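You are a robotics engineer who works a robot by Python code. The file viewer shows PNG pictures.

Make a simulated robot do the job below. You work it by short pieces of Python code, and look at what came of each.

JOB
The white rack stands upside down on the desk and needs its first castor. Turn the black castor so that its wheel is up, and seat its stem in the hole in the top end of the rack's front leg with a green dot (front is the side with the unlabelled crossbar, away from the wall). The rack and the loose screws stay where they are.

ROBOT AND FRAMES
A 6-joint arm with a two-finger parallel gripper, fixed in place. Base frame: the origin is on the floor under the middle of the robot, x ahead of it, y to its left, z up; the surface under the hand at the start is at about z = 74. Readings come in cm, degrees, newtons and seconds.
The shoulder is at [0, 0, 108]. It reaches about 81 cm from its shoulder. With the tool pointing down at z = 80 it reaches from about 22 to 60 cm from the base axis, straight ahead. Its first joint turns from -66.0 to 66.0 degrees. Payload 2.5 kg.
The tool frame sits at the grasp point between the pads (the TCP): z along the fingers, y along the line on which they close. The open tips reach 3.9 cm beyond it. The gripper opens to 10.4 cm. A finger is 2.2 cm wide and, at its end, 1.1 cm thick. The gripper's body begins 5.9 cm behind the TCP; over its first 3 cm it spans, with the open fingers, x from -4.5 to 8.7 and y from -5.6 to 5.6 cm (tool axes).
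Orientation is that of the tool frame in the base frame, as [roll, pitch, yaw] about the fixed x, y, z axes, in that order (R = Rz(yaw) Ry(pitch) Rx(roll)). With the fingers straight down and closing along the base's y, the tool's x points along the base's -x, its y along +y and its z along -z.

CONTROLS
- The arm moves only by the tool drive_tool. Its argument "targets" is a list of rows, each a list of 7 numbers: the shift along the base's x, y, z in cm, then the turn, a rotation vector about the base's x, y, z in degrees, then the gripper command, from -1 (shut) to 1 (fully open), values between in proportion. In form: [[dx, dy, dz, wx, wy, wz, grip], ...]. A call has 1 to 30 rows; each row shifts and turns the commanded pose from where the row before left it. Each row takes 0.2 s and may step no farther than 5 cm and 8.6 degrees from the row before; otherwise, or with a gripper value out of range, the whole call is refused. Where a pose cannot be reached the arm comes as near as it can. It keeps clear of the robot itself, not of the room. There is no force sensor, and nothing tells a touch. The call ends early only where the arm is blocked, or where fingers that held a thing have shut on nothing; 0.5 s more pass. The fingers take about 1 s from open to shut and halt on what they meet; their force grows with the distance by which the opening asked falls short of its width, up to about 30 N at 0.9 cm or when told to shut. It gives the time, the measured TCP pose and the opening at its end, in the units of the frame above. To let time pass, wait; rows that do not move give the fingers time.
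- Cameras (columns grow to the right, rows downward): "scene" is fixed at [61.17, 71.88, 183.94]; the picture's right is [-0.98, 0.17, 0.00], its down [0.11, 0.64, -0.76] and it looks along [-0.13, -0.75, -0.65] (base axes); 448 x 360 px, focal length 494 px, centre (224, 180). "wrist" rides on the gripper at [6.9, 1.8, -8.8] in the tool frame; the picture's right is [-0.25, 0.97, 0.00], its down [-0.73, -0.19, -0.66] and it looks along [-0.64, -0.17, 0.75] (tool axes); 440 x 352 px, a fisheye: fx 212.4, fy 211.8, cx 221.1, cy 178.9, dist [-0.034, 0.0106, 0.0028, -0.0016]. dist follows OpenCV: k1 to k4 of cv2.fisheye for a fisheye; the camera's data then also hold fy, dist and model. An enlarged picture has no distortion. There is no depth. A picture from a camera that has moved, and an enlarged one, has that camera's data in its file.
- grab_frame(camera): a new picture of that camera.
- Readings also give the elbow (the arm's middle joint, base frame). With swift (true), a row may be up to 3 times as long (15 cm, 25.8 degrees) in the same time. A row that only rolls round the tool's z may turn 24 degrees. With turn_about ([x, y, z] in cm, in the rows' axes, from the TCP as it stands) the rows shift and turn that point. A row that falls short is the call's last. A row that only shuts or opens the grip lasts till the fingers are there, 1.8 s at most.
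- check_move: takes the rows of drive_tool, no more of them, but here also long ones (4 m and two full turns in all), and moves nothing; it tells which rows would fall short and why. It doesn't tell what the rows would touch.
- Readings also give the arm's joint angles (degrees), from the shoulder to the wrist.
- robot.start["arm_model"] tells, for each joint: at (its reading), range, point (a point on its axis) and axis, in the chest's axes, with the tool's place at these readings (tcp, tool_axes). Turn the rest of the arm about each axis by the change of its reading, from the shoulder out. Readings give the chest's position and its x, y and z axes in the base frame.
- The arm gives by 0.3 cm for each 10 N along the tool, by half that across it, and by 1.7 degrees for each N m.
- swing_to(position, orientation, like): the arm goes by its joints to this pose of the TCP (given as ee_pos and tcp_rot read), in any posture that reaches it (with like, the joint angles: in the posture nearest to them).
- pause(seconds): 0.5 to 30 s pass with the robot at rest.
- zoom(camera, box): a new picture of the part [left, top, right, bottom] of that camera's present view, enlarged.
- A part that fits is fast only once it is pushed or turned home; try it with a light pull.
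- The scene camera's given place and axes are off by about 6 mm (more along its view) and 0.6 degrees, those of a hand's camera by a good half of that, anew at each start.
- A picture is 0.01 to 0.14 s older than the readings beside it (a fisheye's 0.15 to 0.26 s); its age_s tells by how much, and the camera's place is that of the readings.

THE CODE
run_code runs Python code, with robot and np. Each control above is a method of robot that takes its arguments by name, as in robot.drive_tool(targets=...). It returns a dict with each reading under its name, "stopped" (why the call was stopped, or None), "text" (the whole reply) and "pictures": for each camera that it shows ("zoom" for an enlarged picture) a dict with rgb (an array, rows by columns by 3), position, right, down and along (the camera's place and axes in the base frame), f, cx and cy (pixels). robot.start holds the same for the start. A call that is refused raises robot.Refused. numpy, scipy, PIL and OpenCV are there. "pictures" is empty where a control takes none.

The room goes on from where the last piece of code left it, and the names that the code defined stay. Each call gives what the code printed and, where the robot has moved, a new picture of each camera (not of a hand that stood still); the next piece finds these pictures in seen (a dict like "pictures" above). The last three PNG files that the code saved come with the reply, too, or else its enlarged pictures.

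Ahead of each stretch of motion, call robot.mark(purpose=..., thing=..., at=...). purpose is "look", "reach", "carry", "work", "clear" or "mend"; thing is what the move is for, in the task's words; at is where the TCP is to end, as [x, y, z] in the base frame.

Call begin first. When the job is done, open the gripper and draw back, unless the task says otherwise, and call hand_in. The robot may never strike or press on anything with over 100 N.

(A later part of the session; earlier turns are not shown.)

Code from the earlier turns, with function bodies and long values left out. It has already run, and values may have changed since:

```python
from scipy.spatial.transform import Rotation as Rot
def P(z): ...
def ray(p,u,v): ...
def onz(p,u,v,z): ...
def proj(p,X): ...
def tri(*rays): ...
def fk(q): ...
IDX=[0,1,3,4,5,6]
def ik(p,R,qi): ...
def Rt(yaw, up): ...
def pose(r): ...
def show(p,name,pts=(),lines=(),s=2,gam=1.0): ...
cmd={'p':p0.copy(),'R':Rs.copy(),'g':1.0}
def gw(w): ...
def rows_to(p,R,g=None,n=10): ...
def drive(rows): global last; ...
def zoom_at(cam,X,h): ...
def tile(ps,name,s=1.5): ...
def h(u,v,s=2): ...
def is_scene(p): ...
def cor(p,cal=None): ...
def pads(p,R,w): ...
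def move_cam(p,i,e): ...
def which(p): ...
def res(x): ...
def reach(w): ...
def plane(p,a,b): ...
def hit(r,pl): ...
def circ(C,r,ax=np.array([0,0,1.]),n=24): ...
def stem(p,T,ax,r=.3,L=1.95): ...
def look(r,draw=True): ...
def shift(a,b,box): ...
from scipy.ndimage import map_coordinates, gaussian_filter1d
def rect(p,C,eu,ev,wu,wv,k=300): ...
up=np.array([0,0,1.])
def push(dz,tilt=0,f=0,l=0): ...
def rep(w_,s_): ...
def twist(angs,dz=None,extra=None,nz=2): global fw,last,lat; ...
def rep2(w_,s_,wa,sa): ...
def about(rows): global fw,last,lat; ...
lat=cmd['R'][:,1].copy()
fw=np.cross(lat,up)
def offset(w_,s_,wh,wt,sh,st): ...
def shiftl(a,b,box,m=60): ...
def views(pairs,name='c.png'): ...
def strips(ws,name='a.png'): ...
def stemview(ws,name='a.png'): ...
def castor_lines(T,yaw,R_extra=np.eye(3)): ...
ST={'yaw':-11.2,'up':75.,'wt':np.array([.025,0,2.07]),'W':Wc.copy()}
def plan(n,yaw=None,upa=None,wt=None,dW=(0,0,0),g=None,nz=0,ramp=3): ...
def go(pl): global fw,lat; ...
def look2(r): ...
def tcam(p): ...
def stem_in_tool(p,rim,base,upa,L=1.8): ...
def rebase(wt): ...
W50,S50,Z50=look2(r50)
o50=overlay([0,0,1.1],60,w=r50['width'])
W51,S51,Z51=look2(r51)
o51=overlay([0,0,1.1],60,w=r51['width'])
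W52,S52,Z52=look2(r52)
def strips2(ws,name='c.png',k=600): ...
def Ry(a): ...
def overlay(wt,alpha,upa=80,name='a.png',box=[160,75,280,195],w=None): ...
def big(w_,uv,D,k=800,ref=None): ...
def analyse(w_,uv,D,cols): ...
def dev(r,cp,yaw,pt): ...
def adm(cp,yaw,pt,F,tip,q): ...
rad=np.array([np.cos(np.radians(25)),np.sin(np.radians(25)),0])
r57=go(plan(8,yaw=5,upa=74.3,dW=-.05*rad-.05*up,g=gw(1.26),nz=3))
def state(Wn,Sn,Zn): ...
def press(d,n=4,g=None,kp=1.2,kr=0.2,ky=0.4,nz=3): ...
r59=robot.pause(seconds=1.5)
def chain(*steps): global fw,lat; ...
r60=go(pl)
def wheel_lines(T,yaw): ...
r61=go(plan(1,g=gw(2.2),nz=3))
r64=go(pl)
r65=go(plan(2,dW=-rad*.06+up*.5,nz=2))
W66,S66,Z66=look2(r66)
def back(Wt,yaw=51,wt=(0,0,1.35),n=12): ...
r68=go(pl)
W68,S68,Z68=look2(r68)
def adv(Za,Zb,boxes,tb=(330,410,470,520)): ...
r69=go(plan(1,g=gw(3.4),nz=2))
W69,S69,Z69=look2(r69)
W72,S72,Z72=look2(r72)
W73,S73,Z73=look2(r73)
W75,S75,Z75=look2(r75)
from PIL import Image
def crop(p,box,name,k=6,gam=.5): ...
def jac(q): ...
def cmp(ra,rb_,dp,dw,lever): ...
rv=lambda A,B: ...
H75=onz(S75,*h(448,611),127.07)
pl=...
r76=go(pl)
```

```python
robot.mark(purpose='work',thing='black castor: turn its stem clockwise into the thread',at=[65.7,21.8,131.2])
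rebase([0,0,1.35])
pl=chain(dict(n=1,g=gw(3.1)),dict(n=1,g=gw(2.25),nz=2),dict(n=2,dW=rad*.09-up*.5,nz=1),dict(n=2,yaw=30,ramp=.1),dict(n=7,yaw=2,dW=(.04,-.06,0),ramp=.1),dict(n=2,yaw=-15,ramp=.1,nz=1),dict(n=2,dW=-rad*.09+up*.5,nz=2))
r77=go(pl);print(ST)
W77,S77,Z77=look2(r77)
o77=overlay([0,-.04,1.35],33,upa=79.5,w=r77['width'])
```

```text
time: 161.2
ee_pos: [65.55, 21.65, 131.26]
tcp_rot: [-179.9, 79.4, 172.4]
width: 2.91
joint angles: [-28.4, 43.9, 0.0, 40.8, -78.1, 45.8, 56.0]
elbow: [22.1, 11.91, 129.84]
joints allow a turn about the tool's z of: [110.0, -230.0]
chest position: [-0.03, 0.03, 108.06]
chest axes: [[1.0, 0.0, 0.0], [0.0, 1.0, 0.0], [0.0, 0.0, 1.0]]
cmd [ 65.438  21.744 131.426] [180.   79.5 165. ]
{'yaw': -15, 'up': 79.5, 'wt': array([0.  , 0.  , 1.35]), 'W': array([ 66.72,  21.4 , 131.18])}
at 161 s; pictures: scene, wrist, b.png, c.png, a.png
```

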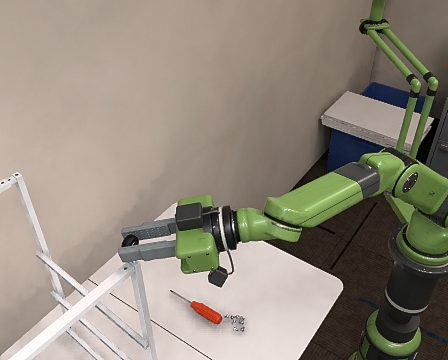

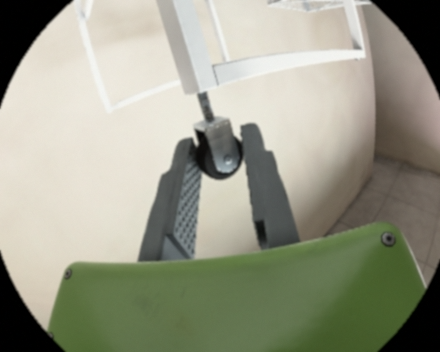

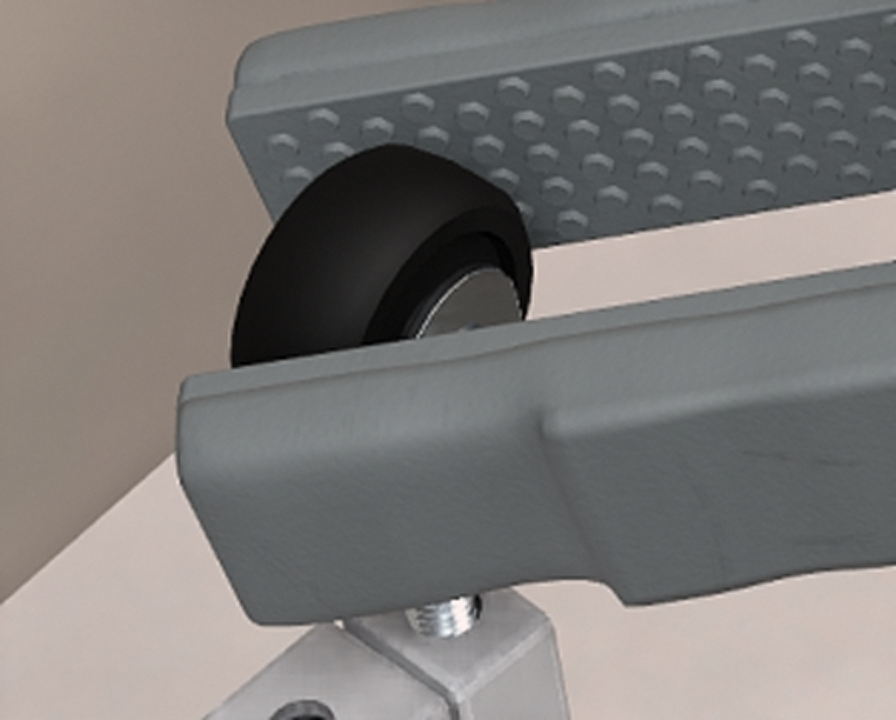

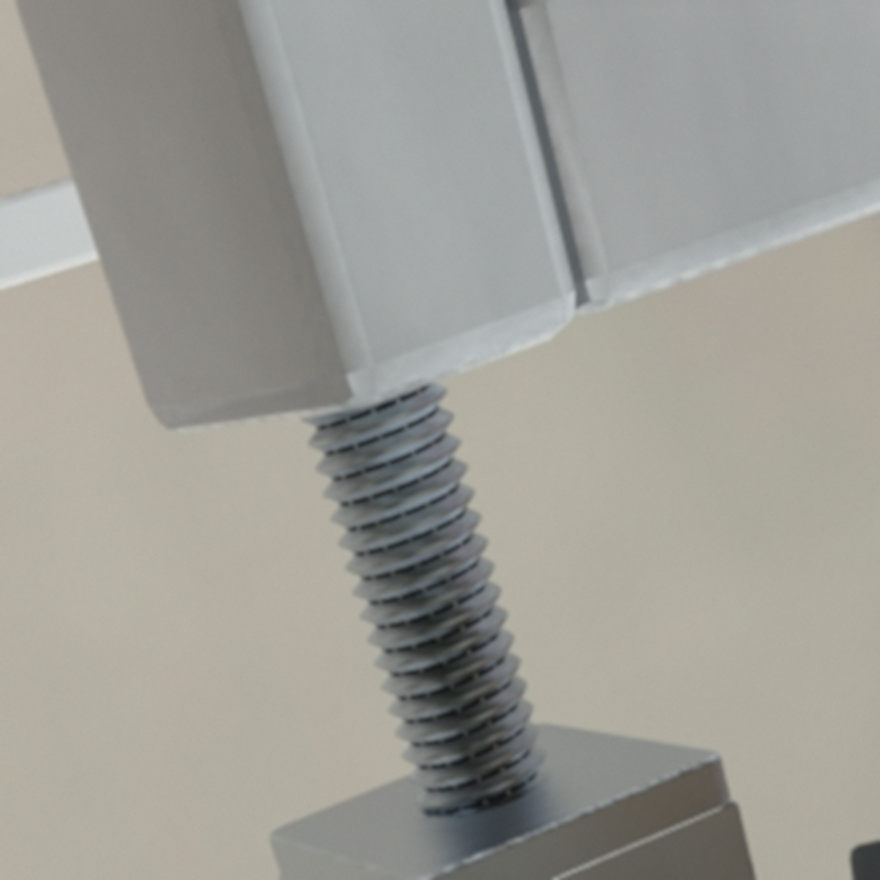

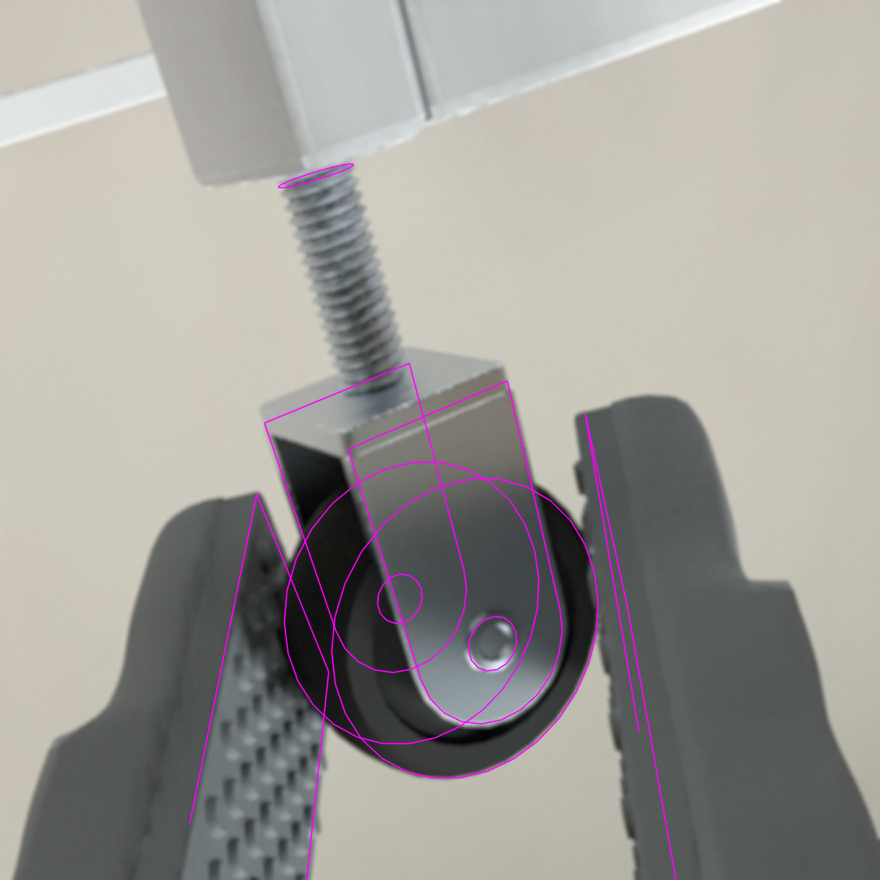

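```python
print(r77['stopped'])
ST['yaw']=-7.7;cmd['R']=Rt(-7.7,79.5);cmd['p']=ST['W']-cmd['R']@ST['wt']
for Zr in (Z68,):
    a=shiftl(Zr,Z77,[130,360,220,430],60);b=shiftl(Zr,Z77,[500,280,560,345],60)
    c=shiftl(Zr,Z77,[240,790,320,860],60);d=shiftl(Zr,Z77,[670,715,745,790],60)
    print(a,b,c,d,'base rel leg',(np.array(c[:2])+d[:2]-np.array(a[:2])-b[:2])/2)
H77=onz(S77,*h(442,611),127.07);print(H77)
show(S77,'b.png',lines=castor_lines(H77-.2*up,-41)+wheel_lines(H77-.2*up,-41),gam=.6)
```

```text
None
(2.0, 18.0, 0.985) (19.5, 13.5, 0.964) (13.0, 13.5, 0.994) (4.5, 14.5, 0.992) base rel leg [-2.   -1.75]
[ 66.893  21.496 127.07 ]
at 161 s; pictures: b.png
```

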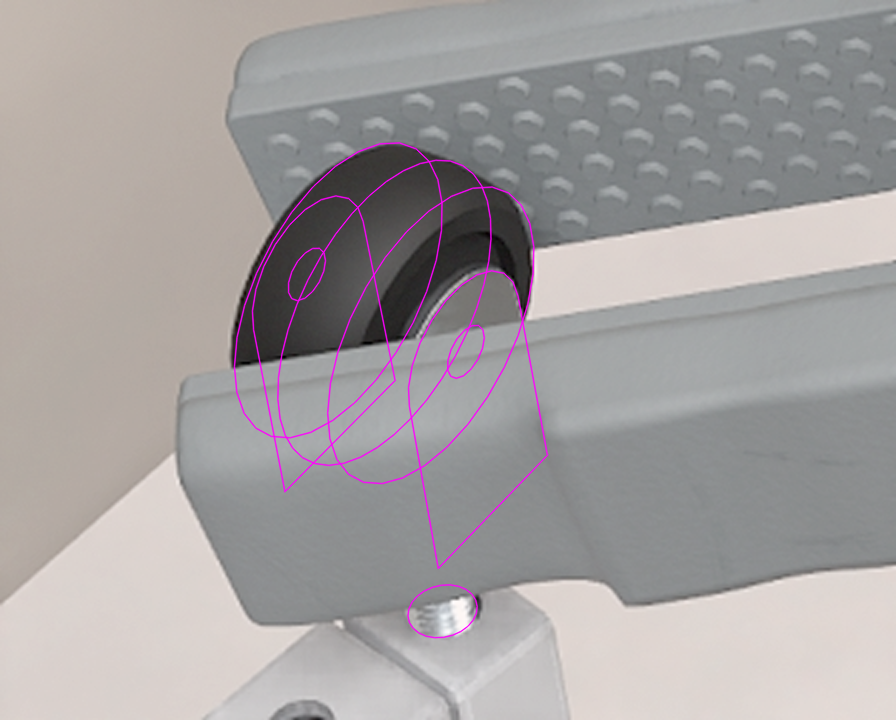

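```python
robot.mark(purpose='work',thing='black castor: new grip for the next clockwise stroke',at=[66.0,20.5,131.25])
pl=chain(dict(n=1,g=gw(3.4),nz=2),dict(n=1,g=gw(4.3)),dict(n=12,yaw=49,wt=[0,0,1.35],dW=np.array([66.73,21.43,131.2])-ST['W'],nz=2))
r78=go(pl)
W78,S78,Z78=look2(r78)
o78=overlay([0,-.04,1.35],90,upa=79.5,w=r78['width'])
```

```text
time: 165.9
ee_pos: [66.08, 20.45, 131.34]
tcp_rot: [-179.6, 79.3, -130.7]
width: 4.26
joint angles: [-5.5, 49.4, 0.0, 29.8, 49.8, 56.4, -79.9]
elbow: [26.78, 2.49, 127.27]
joints allow a turn about the tool's z of: [250.0, -90.0]
chest position: [-0.03, 0.03, 108.06]
chest axes: [[1.0, 0.0, 0.0], [0.0, 1.0, 0.0], [0.0, 0.0, 1.0]]
cmd [ 65.859  20.428 131.446] [ 180.    79.5 -131. ]
at 166 s; pictures: scene, wrist, b.png, c.png, a.png
```

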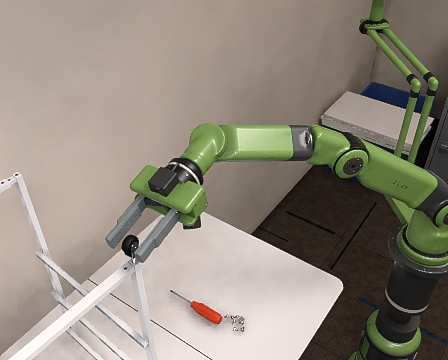

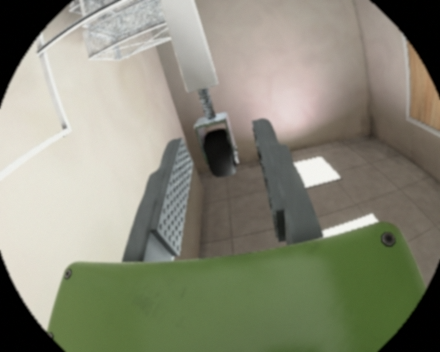

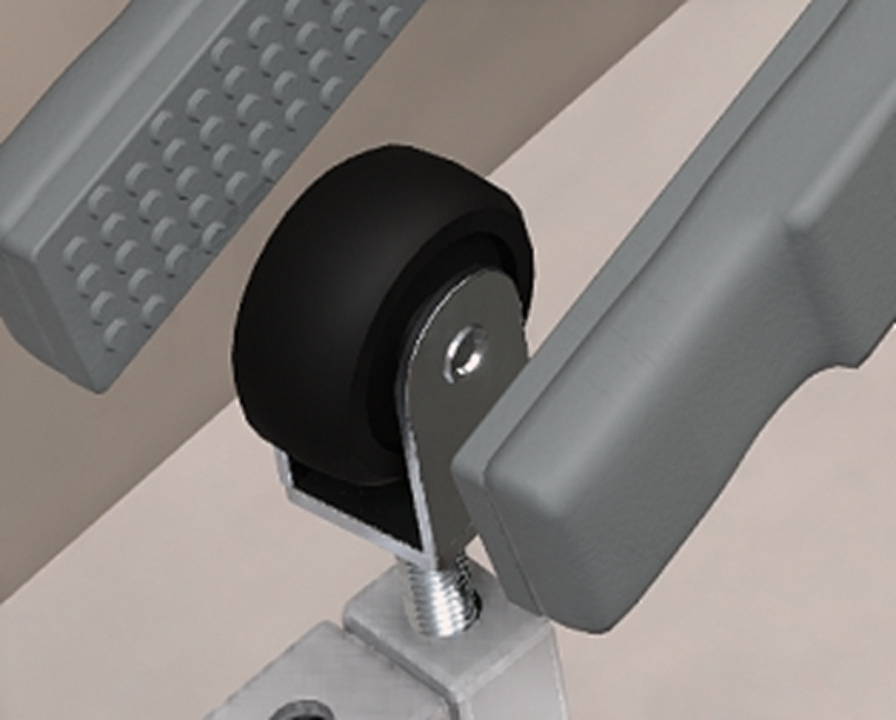

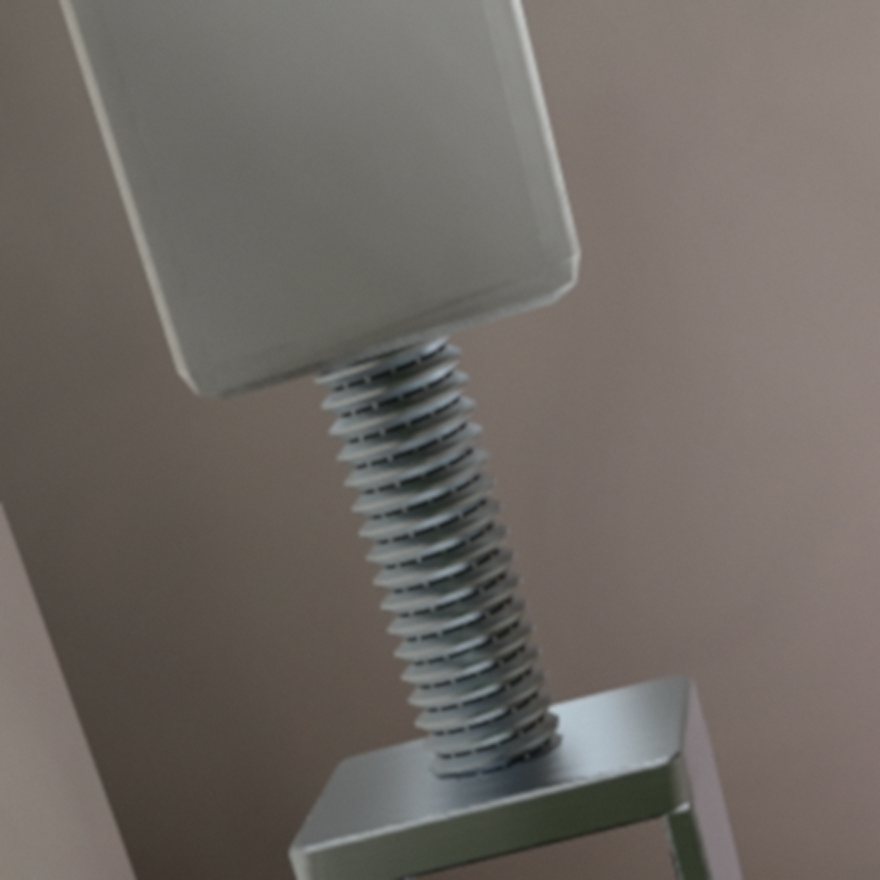

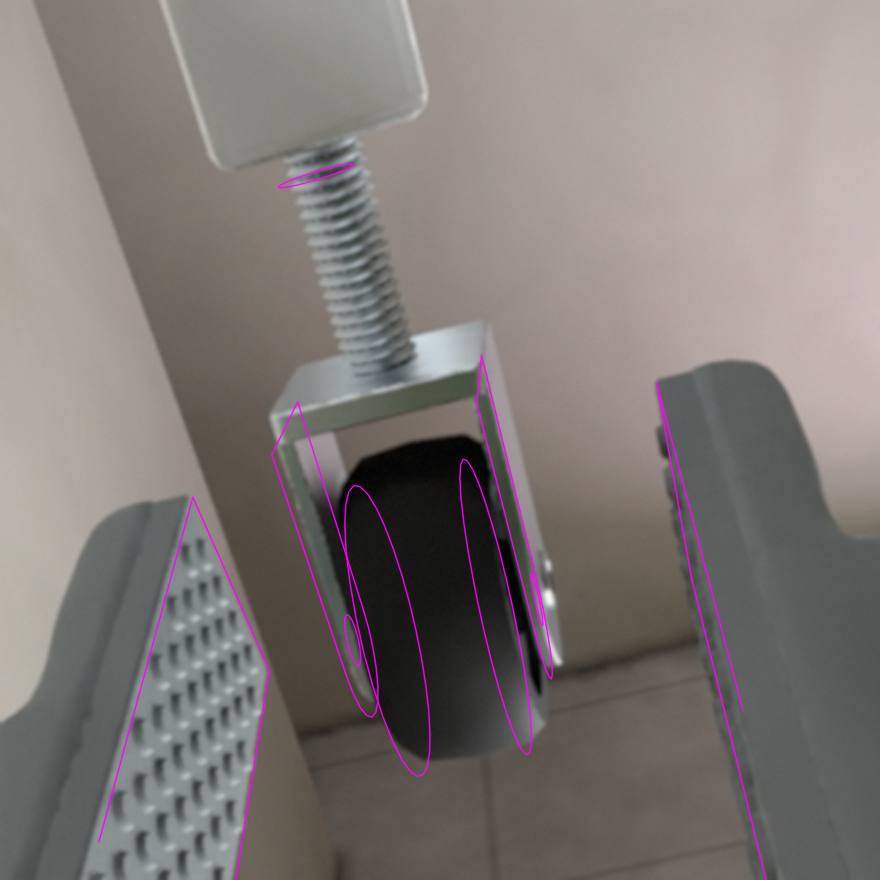

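```python
robot.mark(purpose='work',thing='black castor: turn its stem clockwise into the thread',at=[65.7,21.8,131.15])
rebase([.13,.06,1.35])
pl=chain(dict(n=1,wt=[-.03,0,1.35],g=gw(2.2),nz=1),dict(n=1,g=gw(1.1),nz=2),dict(n=2,dW=rad*.07-up*.45,upa=79.1),dict(n=16,yaw=-15,dW=(.03,-.08,0)),dict(n=2,dW=-rad*.07+up*.42,upa=79.5,nz=2))
r79=go(pl);print(ST)
W79,S79,Z79=look2(r79)
o79=overlay([0,-.04,1.35],90,upa=79.5,w=r79['width'])
a=shiftl(Z72,Z79,[130,375,220,445],60);b=shiftl(Z72,Z79,[490,300,555,365],60)
c=shiftl(Z72,Z79,[290,780,370,850],60);d=shiftl(Z72,Z79,[630,690,710,760],60)
print(a,b,c,d,'base rel leg',(np.array(c[:2])+d[:2]-np.array(a[:2])-b[:2])/2)
```

```text
time: 172.0
ee_pos: [65.63, 21.94, 131.09]
tcp_rot: [-179.0, 79.7, 165.6]
width: 1.71
joint angles: [-30.8, 51.9, 0.0, 25.4, -81.4, 60.0, 48.0]
elbow: [23.81, 14.52, 126.06]
joints allow a turn about the tool's z of: [120.0, -220.0]
chest position: [-0.03, 0.03, 108.06]
chest axes: [[1.0, 0.0, 0.0], [0.0, 1.0, 0.0], [0.0, 0.0, 1.0]]
cmd [ 65.412  21.716 131.259] [-180.    79.5  165. ]
{'yaw': -15, 'up': 79.5, 'wt': array([-0.03,  0.  ,  1.35]), 'W': array([ 66.699,  21.371, 131.042])}
(13.0, 18.0, 0.997) (11.0, 20.0, 0.967) (7.5, 11.5, 0.996) (4.5, 13.0, 0.997) base rel leg [-6.   -6.75]
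at 172 s; pictures: scene, wrist, b.png, c.png, a.png
```

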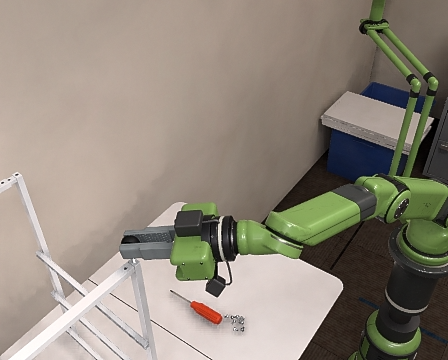

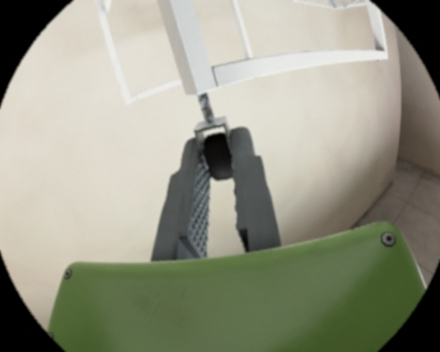

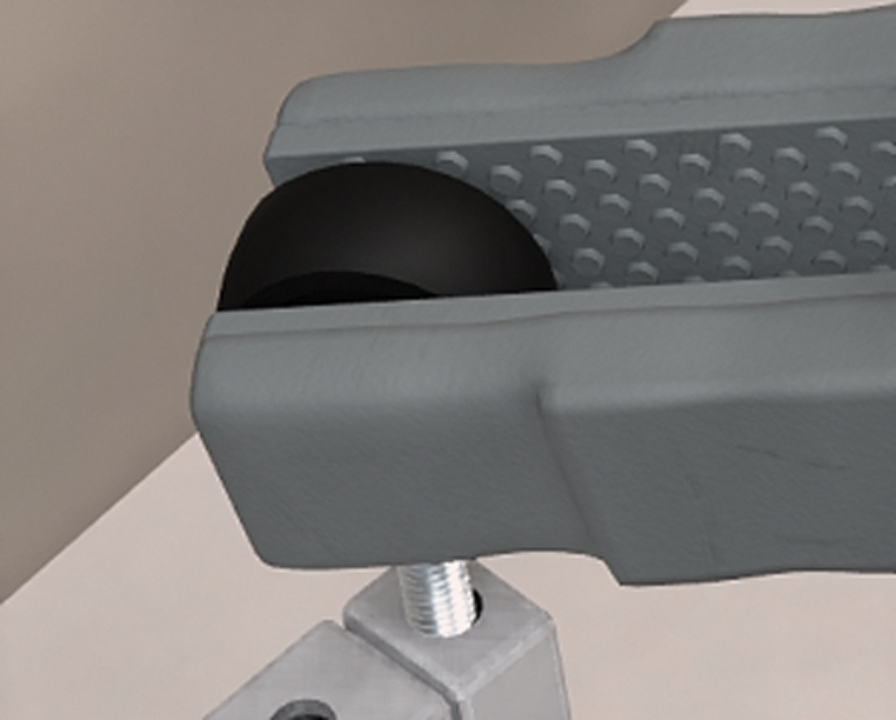

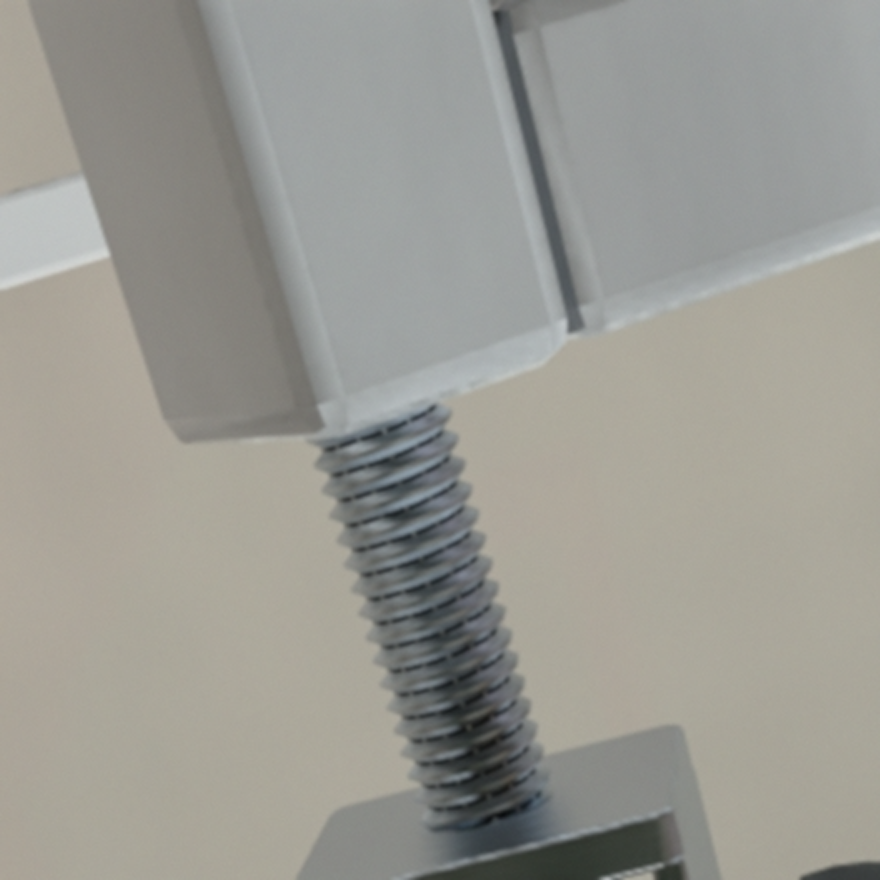

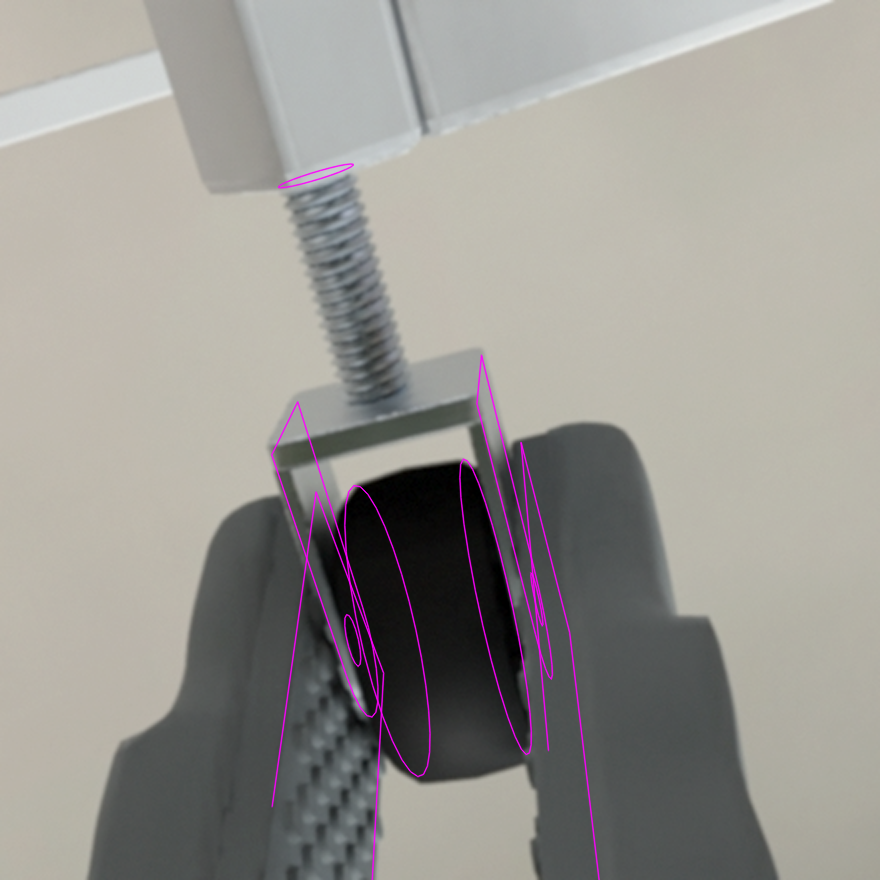

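```python
from scipy.ndimage import map_coordinates
def roots(Zp,top,bot):
    g=np.array(Zp['rgb']).astype(float).mean(2);top,bot=np.array(top)/2,np.array(bot)/2
    ax=(bot-top)/np.linalg.norm(bot-top);s=np.arange(0,np.linalg.norm(bot-top),.1)
    e=np.array([np.cos(np.radians(-19)),np.sin(np.radians(-19))])
    pr=np.mean([map_coordinates(g,(top+np.outer(s,ax)+e*o).T[::-1],order=3) for o in np.arange(-8,8.1,1)],0)
    pr=gaussian_filter1d(pr,6)-gaussian_filter1d(pr,25)
    from scipy.signal import find_peaks
    pk,_=find_peaks(-pr,distance=80,prominence=3);return s[pk]*2,ax
def expo(Zp,Zref,lref,rref,top,bot):
    a=shiftl(Zref,Zp,[lref[0]-40,lref[1]-45,lref[0]+45,lref[1]+20],70);b=shiftl(Zref,Zp,[rref[0]-45,rref[1]-40,rref[0]+18,rref[1]+22],70)
    mid=(np.array(lref)+a[:2]+np.array(rref)+b[:2])/2
    s,ax=roots(Zp,top,bot);s0=(mid-np.array(top))@ax
    n=np.polyfit(s[:12],np.arange(12),2)
    print('roots',s[:6].round(1),len(s),'leg top at thread no',round(np.polyval(n,s0),2))
for n,Zp,t,b in (('66',Z66,(392,400),(500,790)),('68',Z68,(365,392),(476,780)),('69',Z69,(378,440),(486,825)),('72',Z72,(376,405),(478,790)),('73',Z73,(358,412),(463,800)),('75',Z75,(360,407),(472,800)),('77',Z77,(377,403),(481,795)),('79',Z79,(383,422),(486,808))):
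    print(n,end=' ');expo(Zp,Z72,(168,424),(535,342),t,b)
```

```text
66 roots [  8.8  36.6  64.   91.4 118.8 145.2] 16 leg top at thread no -1.46
68 roots [ 14.8  42.4  69.8  96.8 123.6 150.2] 16 leg top at thread no -1.59
69 roots [ 14.6  42.   69.   96.  122.4 148.6] 16 leg top at thread no -1.54
72 roots [ 20.4  47.6  74.8 101.4 127.8 153.8] 15 leg top at thread no -1.74
73 roots [  4.8  23.4  50.8  77.8 104.2 130.8] 16 leg top at thread no -1.02
75 roots [ 29.2  56.6  84.2 110.8 137.4 163.6] 15 leg top at thread no -2.04
77 roots [  4.6  32.6  59.8  87.  113.2 139.8] 16 leg top at thread no -1.08
79 roots [  8.2  36.   62.6  89.6 115.8 141.8] 16 leg top at thread no -1.19
at 172 s; pictures: none, as the robot has not moved
```

```python
robot.mark(purpose='work',thing='black castor: light pull to check the fit',at=[65.63,21.94,131.35])
r80=go(plan(2,dW=up*.25,g=-1,nz=2))
W80,S80,Z80=look2(r80)
print('leg',shiftl(Z79,Z80,[140,395,230,462],90),'base',shiftl(Z79,Z80,[630,700,710,770],60))
```

```text
time: 172.9
ee_pos: [65.68, 21.89, 131.31]
tcp_rot: [-179.0, 79.6, 165.6]
width: 1.71
joint angles: [-30.8, 52.3, 0.0, 24.0, -80.9, 60.5, 46.7]
elbow: [23.9, 14.24, 126.08]
joints allow a turn about the tool's z of: [120.0, -220.0]
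chest position: [-0.03, 0.03, 108.06]
chest axes: [[1.0, 0.0, 0.0], [0.0, 1.0, 0.0], [0.0, 0.0, 1.0]]
cmd [ 65.412  21.716 131.509] [-180.    79.5  165. ]
leg (-5.5, -10.0, 0.998) base (0.0, 0.5, 0.998)
at 173 s; pictures: scene, wrist, a.png, b.png, c.png
```

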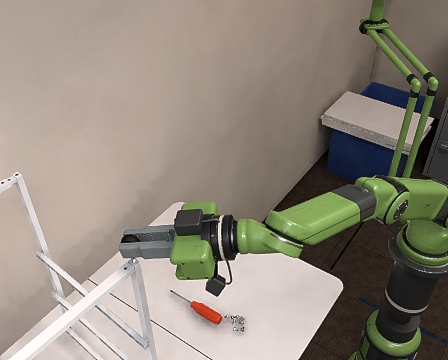

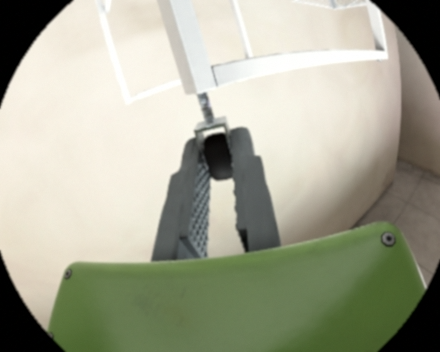

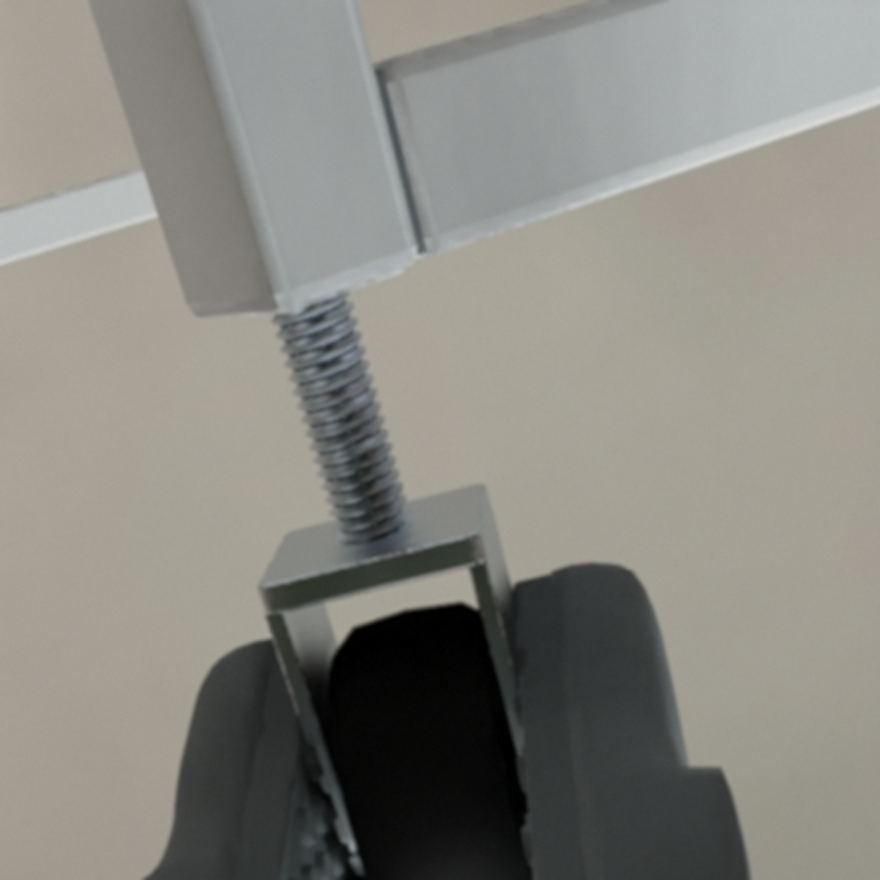

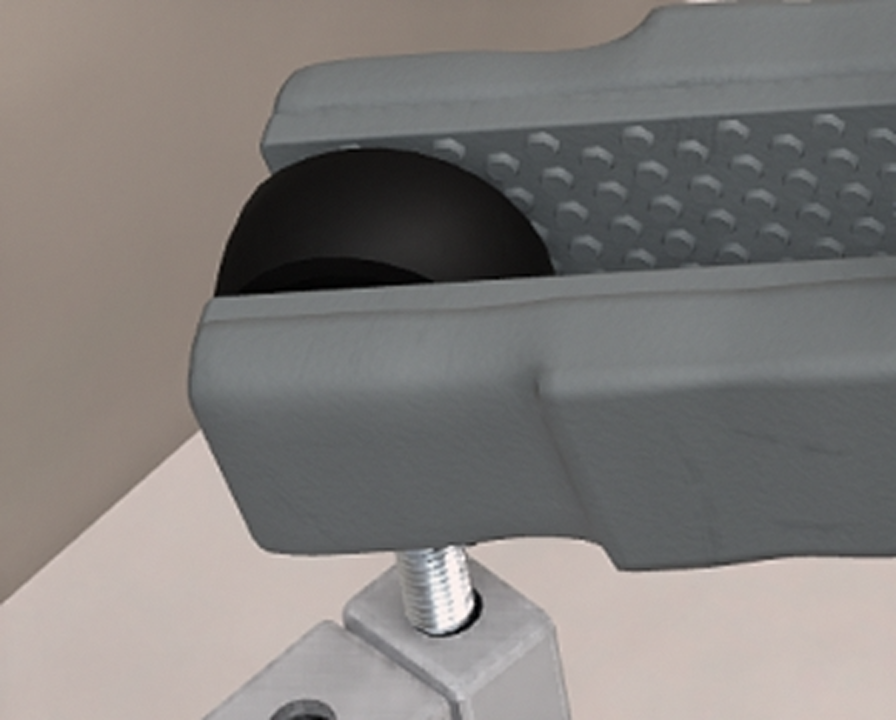

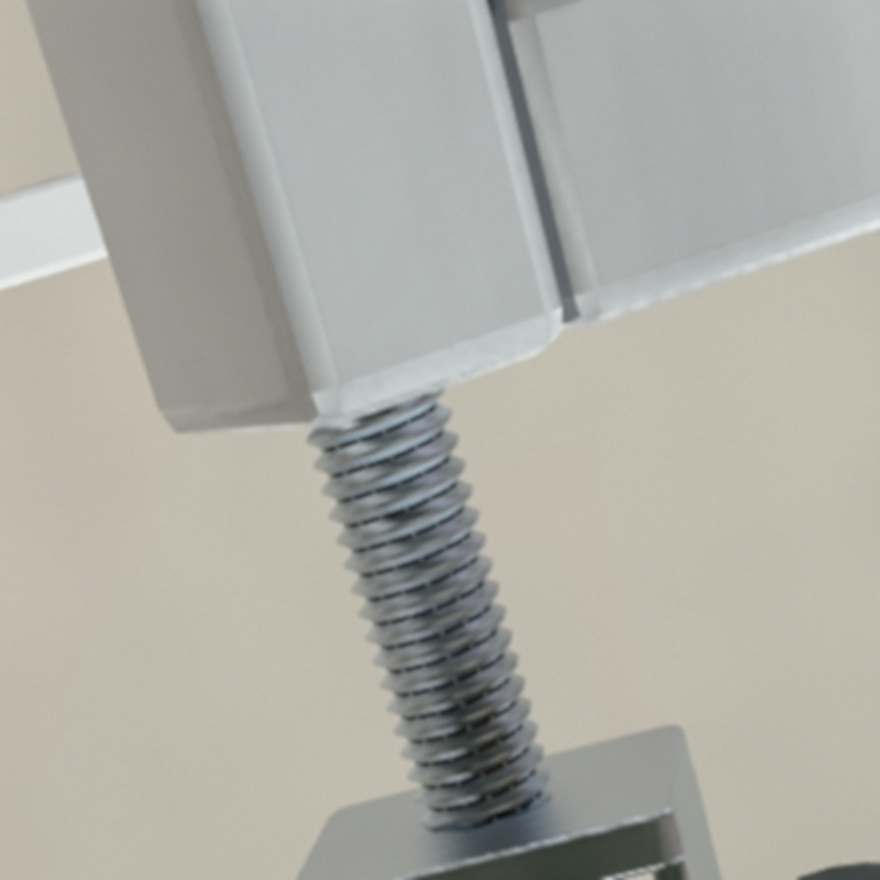

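```python
robot.mark(purpose='work',thing='black castor: lift it clear and seat it anew',at=[66.0,20.55,132.0])
Wt=np.array([66.66,21.47,131.042+.75])
pl=chain(dict(n=2,yaw=-11,dW=up*1.0,ramp=.1),dict(n=7,yaw=20,dW=up*3.5,ramp=.1),dict(n=9,yaw=49,dW=Wt-ST['W']-up*4.5,nz=2))
print(robot.check_move(targets=pl[0])['text'])
p,R=cmd['p']+np.array([.22,.1,-.2]),cmd['R'];q=np.array(r80['joint angles'])
for w in pl[0]:
    p=p+w[:3];R=Rot.from_rotvec(np.radians(w[3:6])).as_matrix()@R;q,e=ik(p,R,q);print(p.round(1),q.round(0),e)
```

```text
every row is in reach
[ 65.6  21.8 131.8] [-30.  49.   0.  29. -79.  56.  49.] 0.0
[ 65.6  21.7 132.3] [-29.  48.   0.  31. -77.  53.  49.] 0.0
[ 65.6  21.6 132.8] [-28.  44.   0.  37. -73.  46.  50.] 0.0
[ 65.6  21.5 133.3] [-26.  41.   0.  41. -68.  39.  49.] 0.0
[ 65.6  21.4 133.8] [-25.  39.   0.  44. -61.  32.  45.] 0.0
[ 65.6  21.3 134.3] [-23.  38.   0.  45. -50.  27.  37.] 0.0
[ 65.6  21.2 134.8] [-21.  37.   0.  46. -35.  23.  23.] 0.0
[ 65.6  21.1 135.3] [-19.  37.   0.  45. -15.  22.   5.] 0.0
[ 65.7  21.  135.8] [-17.  38.   0.  43.   3.  23. -15.] 0.0
[ 65.7  21.  135.7] [-16.  37.   0.  44.   7.  23. -19.] 0.0
[ 65.7  21.  135.3] [-15.  38.   0.  44.  18.  24. -30.] 0.0
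[ 65.7  20.9 134.8] [-14.  38.   0.  45.  31.  26. -45.] 0.0
[ 65.8  20.8 134.1] [-12.  39.   0.  44.  42.  31. -58.] 0.0
[ 65.8  20.7 133.5] [-10.  41.   0.  42.  47.  38. -67.] 0.0
[ 65.9  20.7 132.8] [ -8.  43.   0.  38.  50.  44. -74.] 0.0
[ 66.   20.6 132.3] [ -7.  46.   0.  34.  50.  51. -77.] 0.0
[ 66.   20.6 131.9] [ -6.  49.   0.  30.  49.  55. -78.] 0.0
[ 66.   20.6 131.8] [ -6.  50.   0.  28.  49.  57. -79.] 0.0
[ 66.   20.6 131.8] [ -6.  50.   0.  28.  49.  57. -79.] 0.0
[ 66.   20.6 131.8] [ -6.  50.   0.  28.  49.  57. -79.] 0.0
at 173 s; pictures: scene, wrist
```

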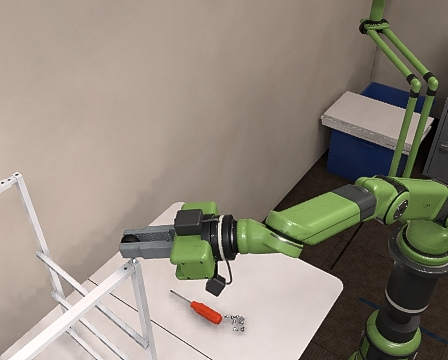

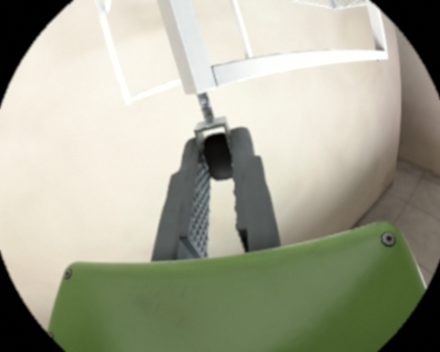

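```python
r81=go(pl)
W81,S81,Z81=look2(r81)
```

```text
time: 177.0
ee_pos: [66.03, 20.52, 131.83]
tcp_rot: [-179.0, 79.5, -130.0]
width: 1.69
joint angles: [-5.5, 49.7, 0.0, 28.1, 48.9, 56.8, -78.7]
elbow: [26.89, 2.66, 127.37]
joints allow a turn about the tool's z of: [250.0, -90.0]
chest position: [-0.03, 0.03, 108.06]
chest axes: [[1.0, 0.0, 0.0], [0.0, 1.0, 0.0], [0.0, 0.0, 1.0]]
cmd [ 65.786  20.464 132.009] [ 180.    79.5 -131. ]
at 177 s; pictures: scene, wrist, a.png, b.png, c.png
```

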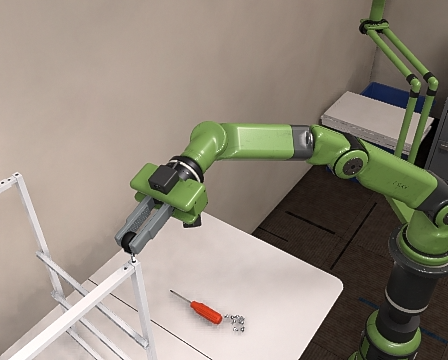

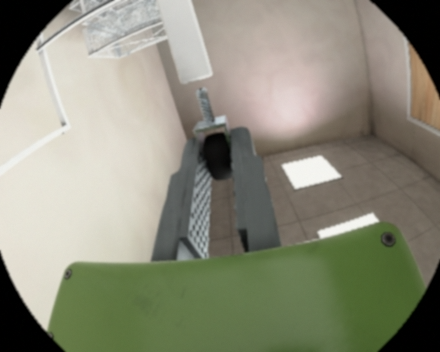

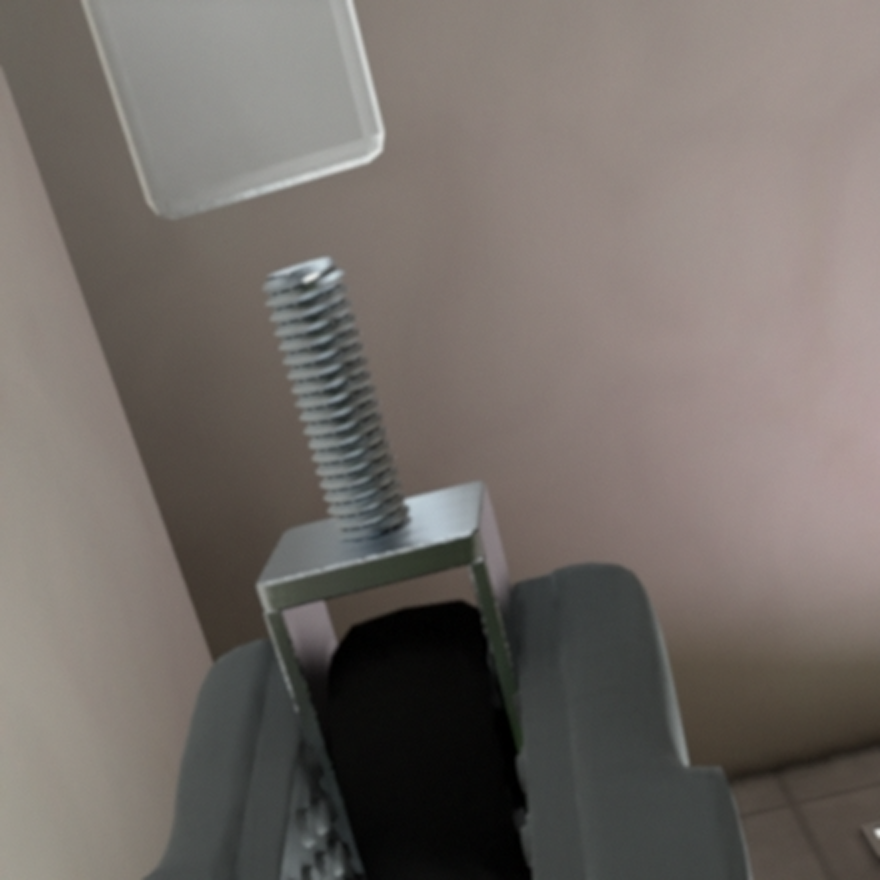

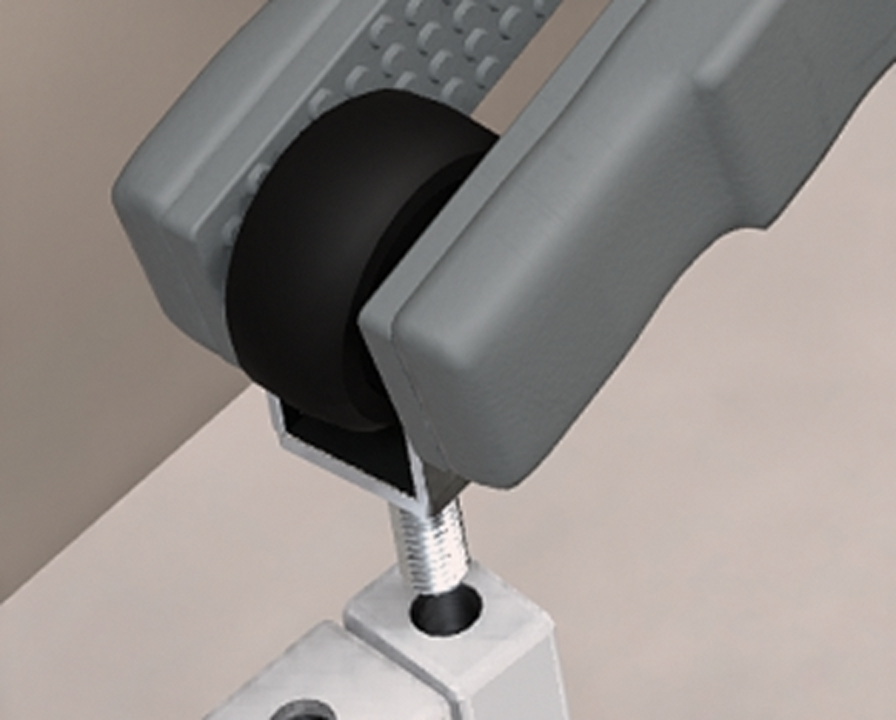

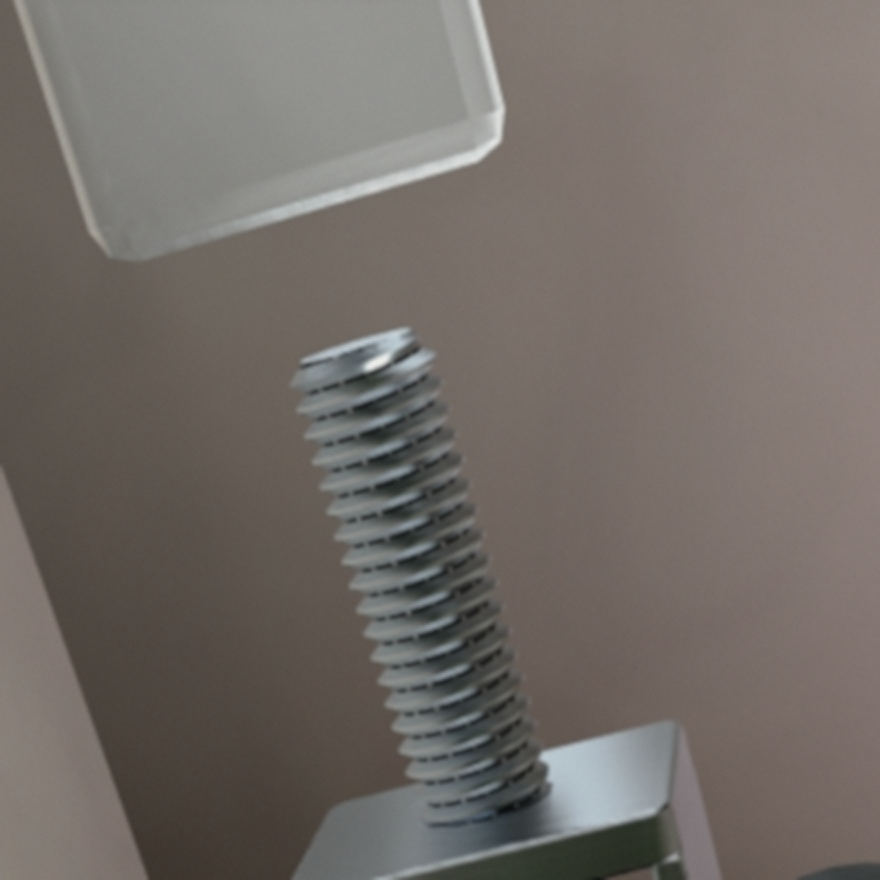

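```python
robot.mark(purpose='work',thing='black castor: press its stem home in the leg',at=[66.03,20.5,131.1])
r82=go(plan(3,dW=-up*.75-lat*.035,nz=3))
W82,S82,Z82=look2(r82)
```

```text
time: 178.3
ee_pos: [65.99, 20.55, 131.16]
tcp_rot: [-178.4, 79.6, -129.4]
width: 1.69
joint angles: [-5.6, 48.7, 0.0, 31.7, 51.4, 55.3, -81.4]
elbow: [26.41, 2.86, 127.74]
joints allow a turn about the tool's z of: [250.0, -90.0]
chest position: [-0.03, 0.03, 108.06]
chest axes: [[1.0, 0.0, 0.0], [0.0, 1.0, 0.0], [0.0, 0.0, 1.0]]
cmd [ 65.812  20.441 131.259] [ 180.    79.5 -131. ]
at 178 s; pictures: scene, wrist, a.png, b.png, c.png
```

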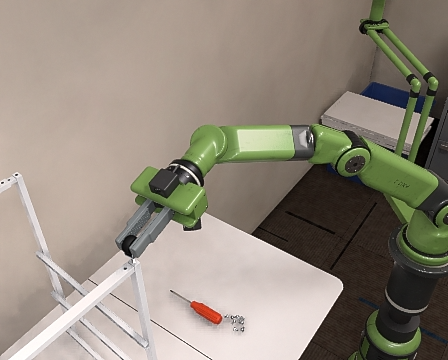

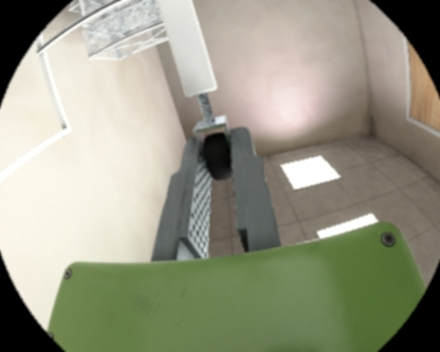

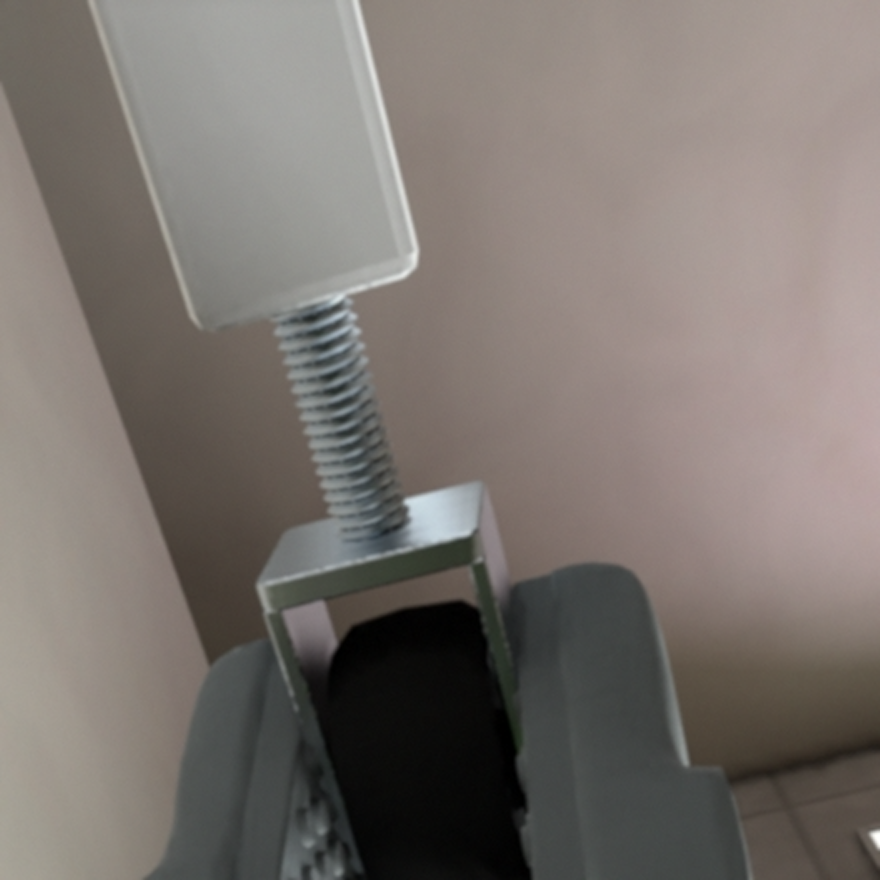

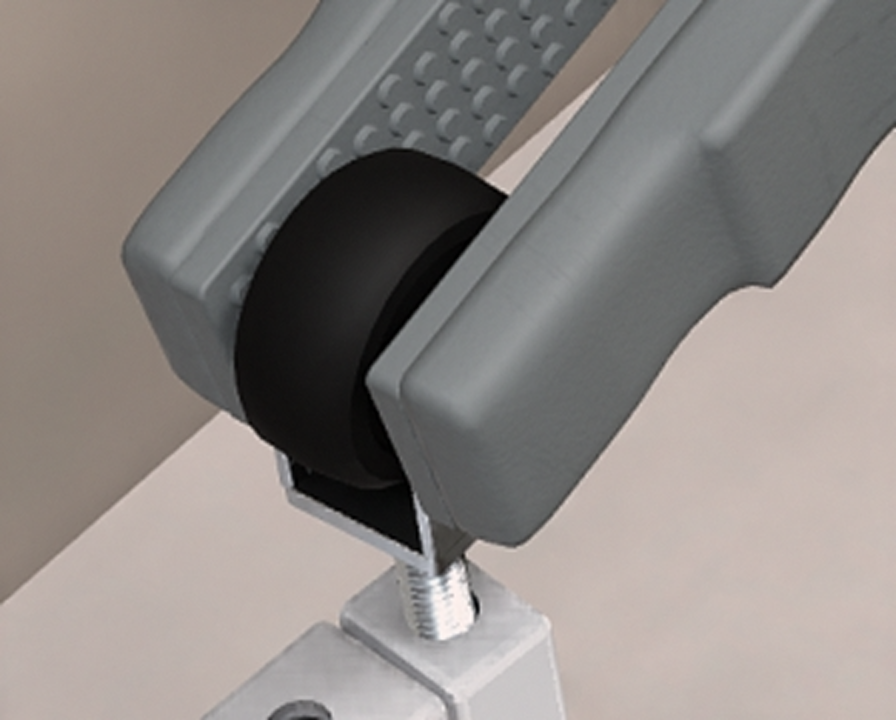

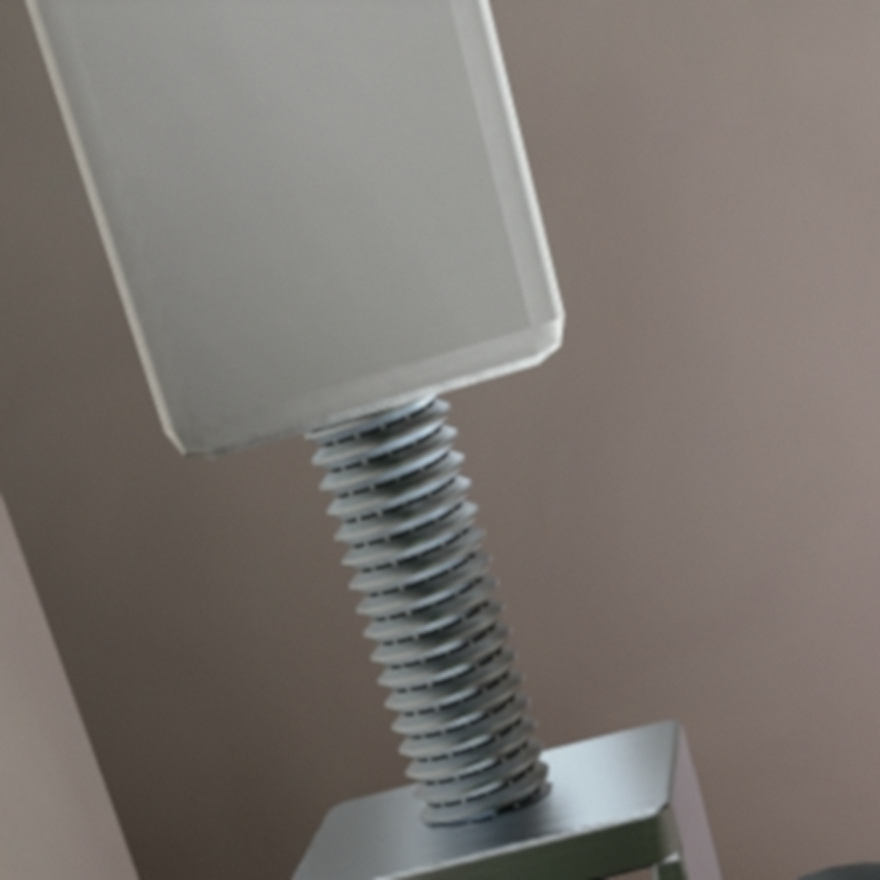

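```python
r83=go(plan(1,dW=-fw*.075+up*.02,nz=3))
W83,S83,Z83=look2(r83)
```

```text
time: 179.2
ee_pos: [65.98, 20.53, 131.16]
tcp_rot: [-178.5, 79.7, -129.7]
width: 1.69
joint angles: [-5.6, 48.7, 0.0, 31.8, 51.6, 55.3, -81.6]
elbow: [26.41, 2.86, 127.74]
joints allow a turn about the tool's z of: [250.0, -90.0]
chest position: [-0.03, 0.03, 108.06]
chest axes: [[1.0, 0.0, 0.0], [0.0, 1.0, 0.0], [0.0, 0.0, 1.0]]
cmd [ 65.763  20.385 131.279] [ 180.    79.5 -131. ]
at 179 s; pictures: scene, wrist, a.png, b.png, c.png
```

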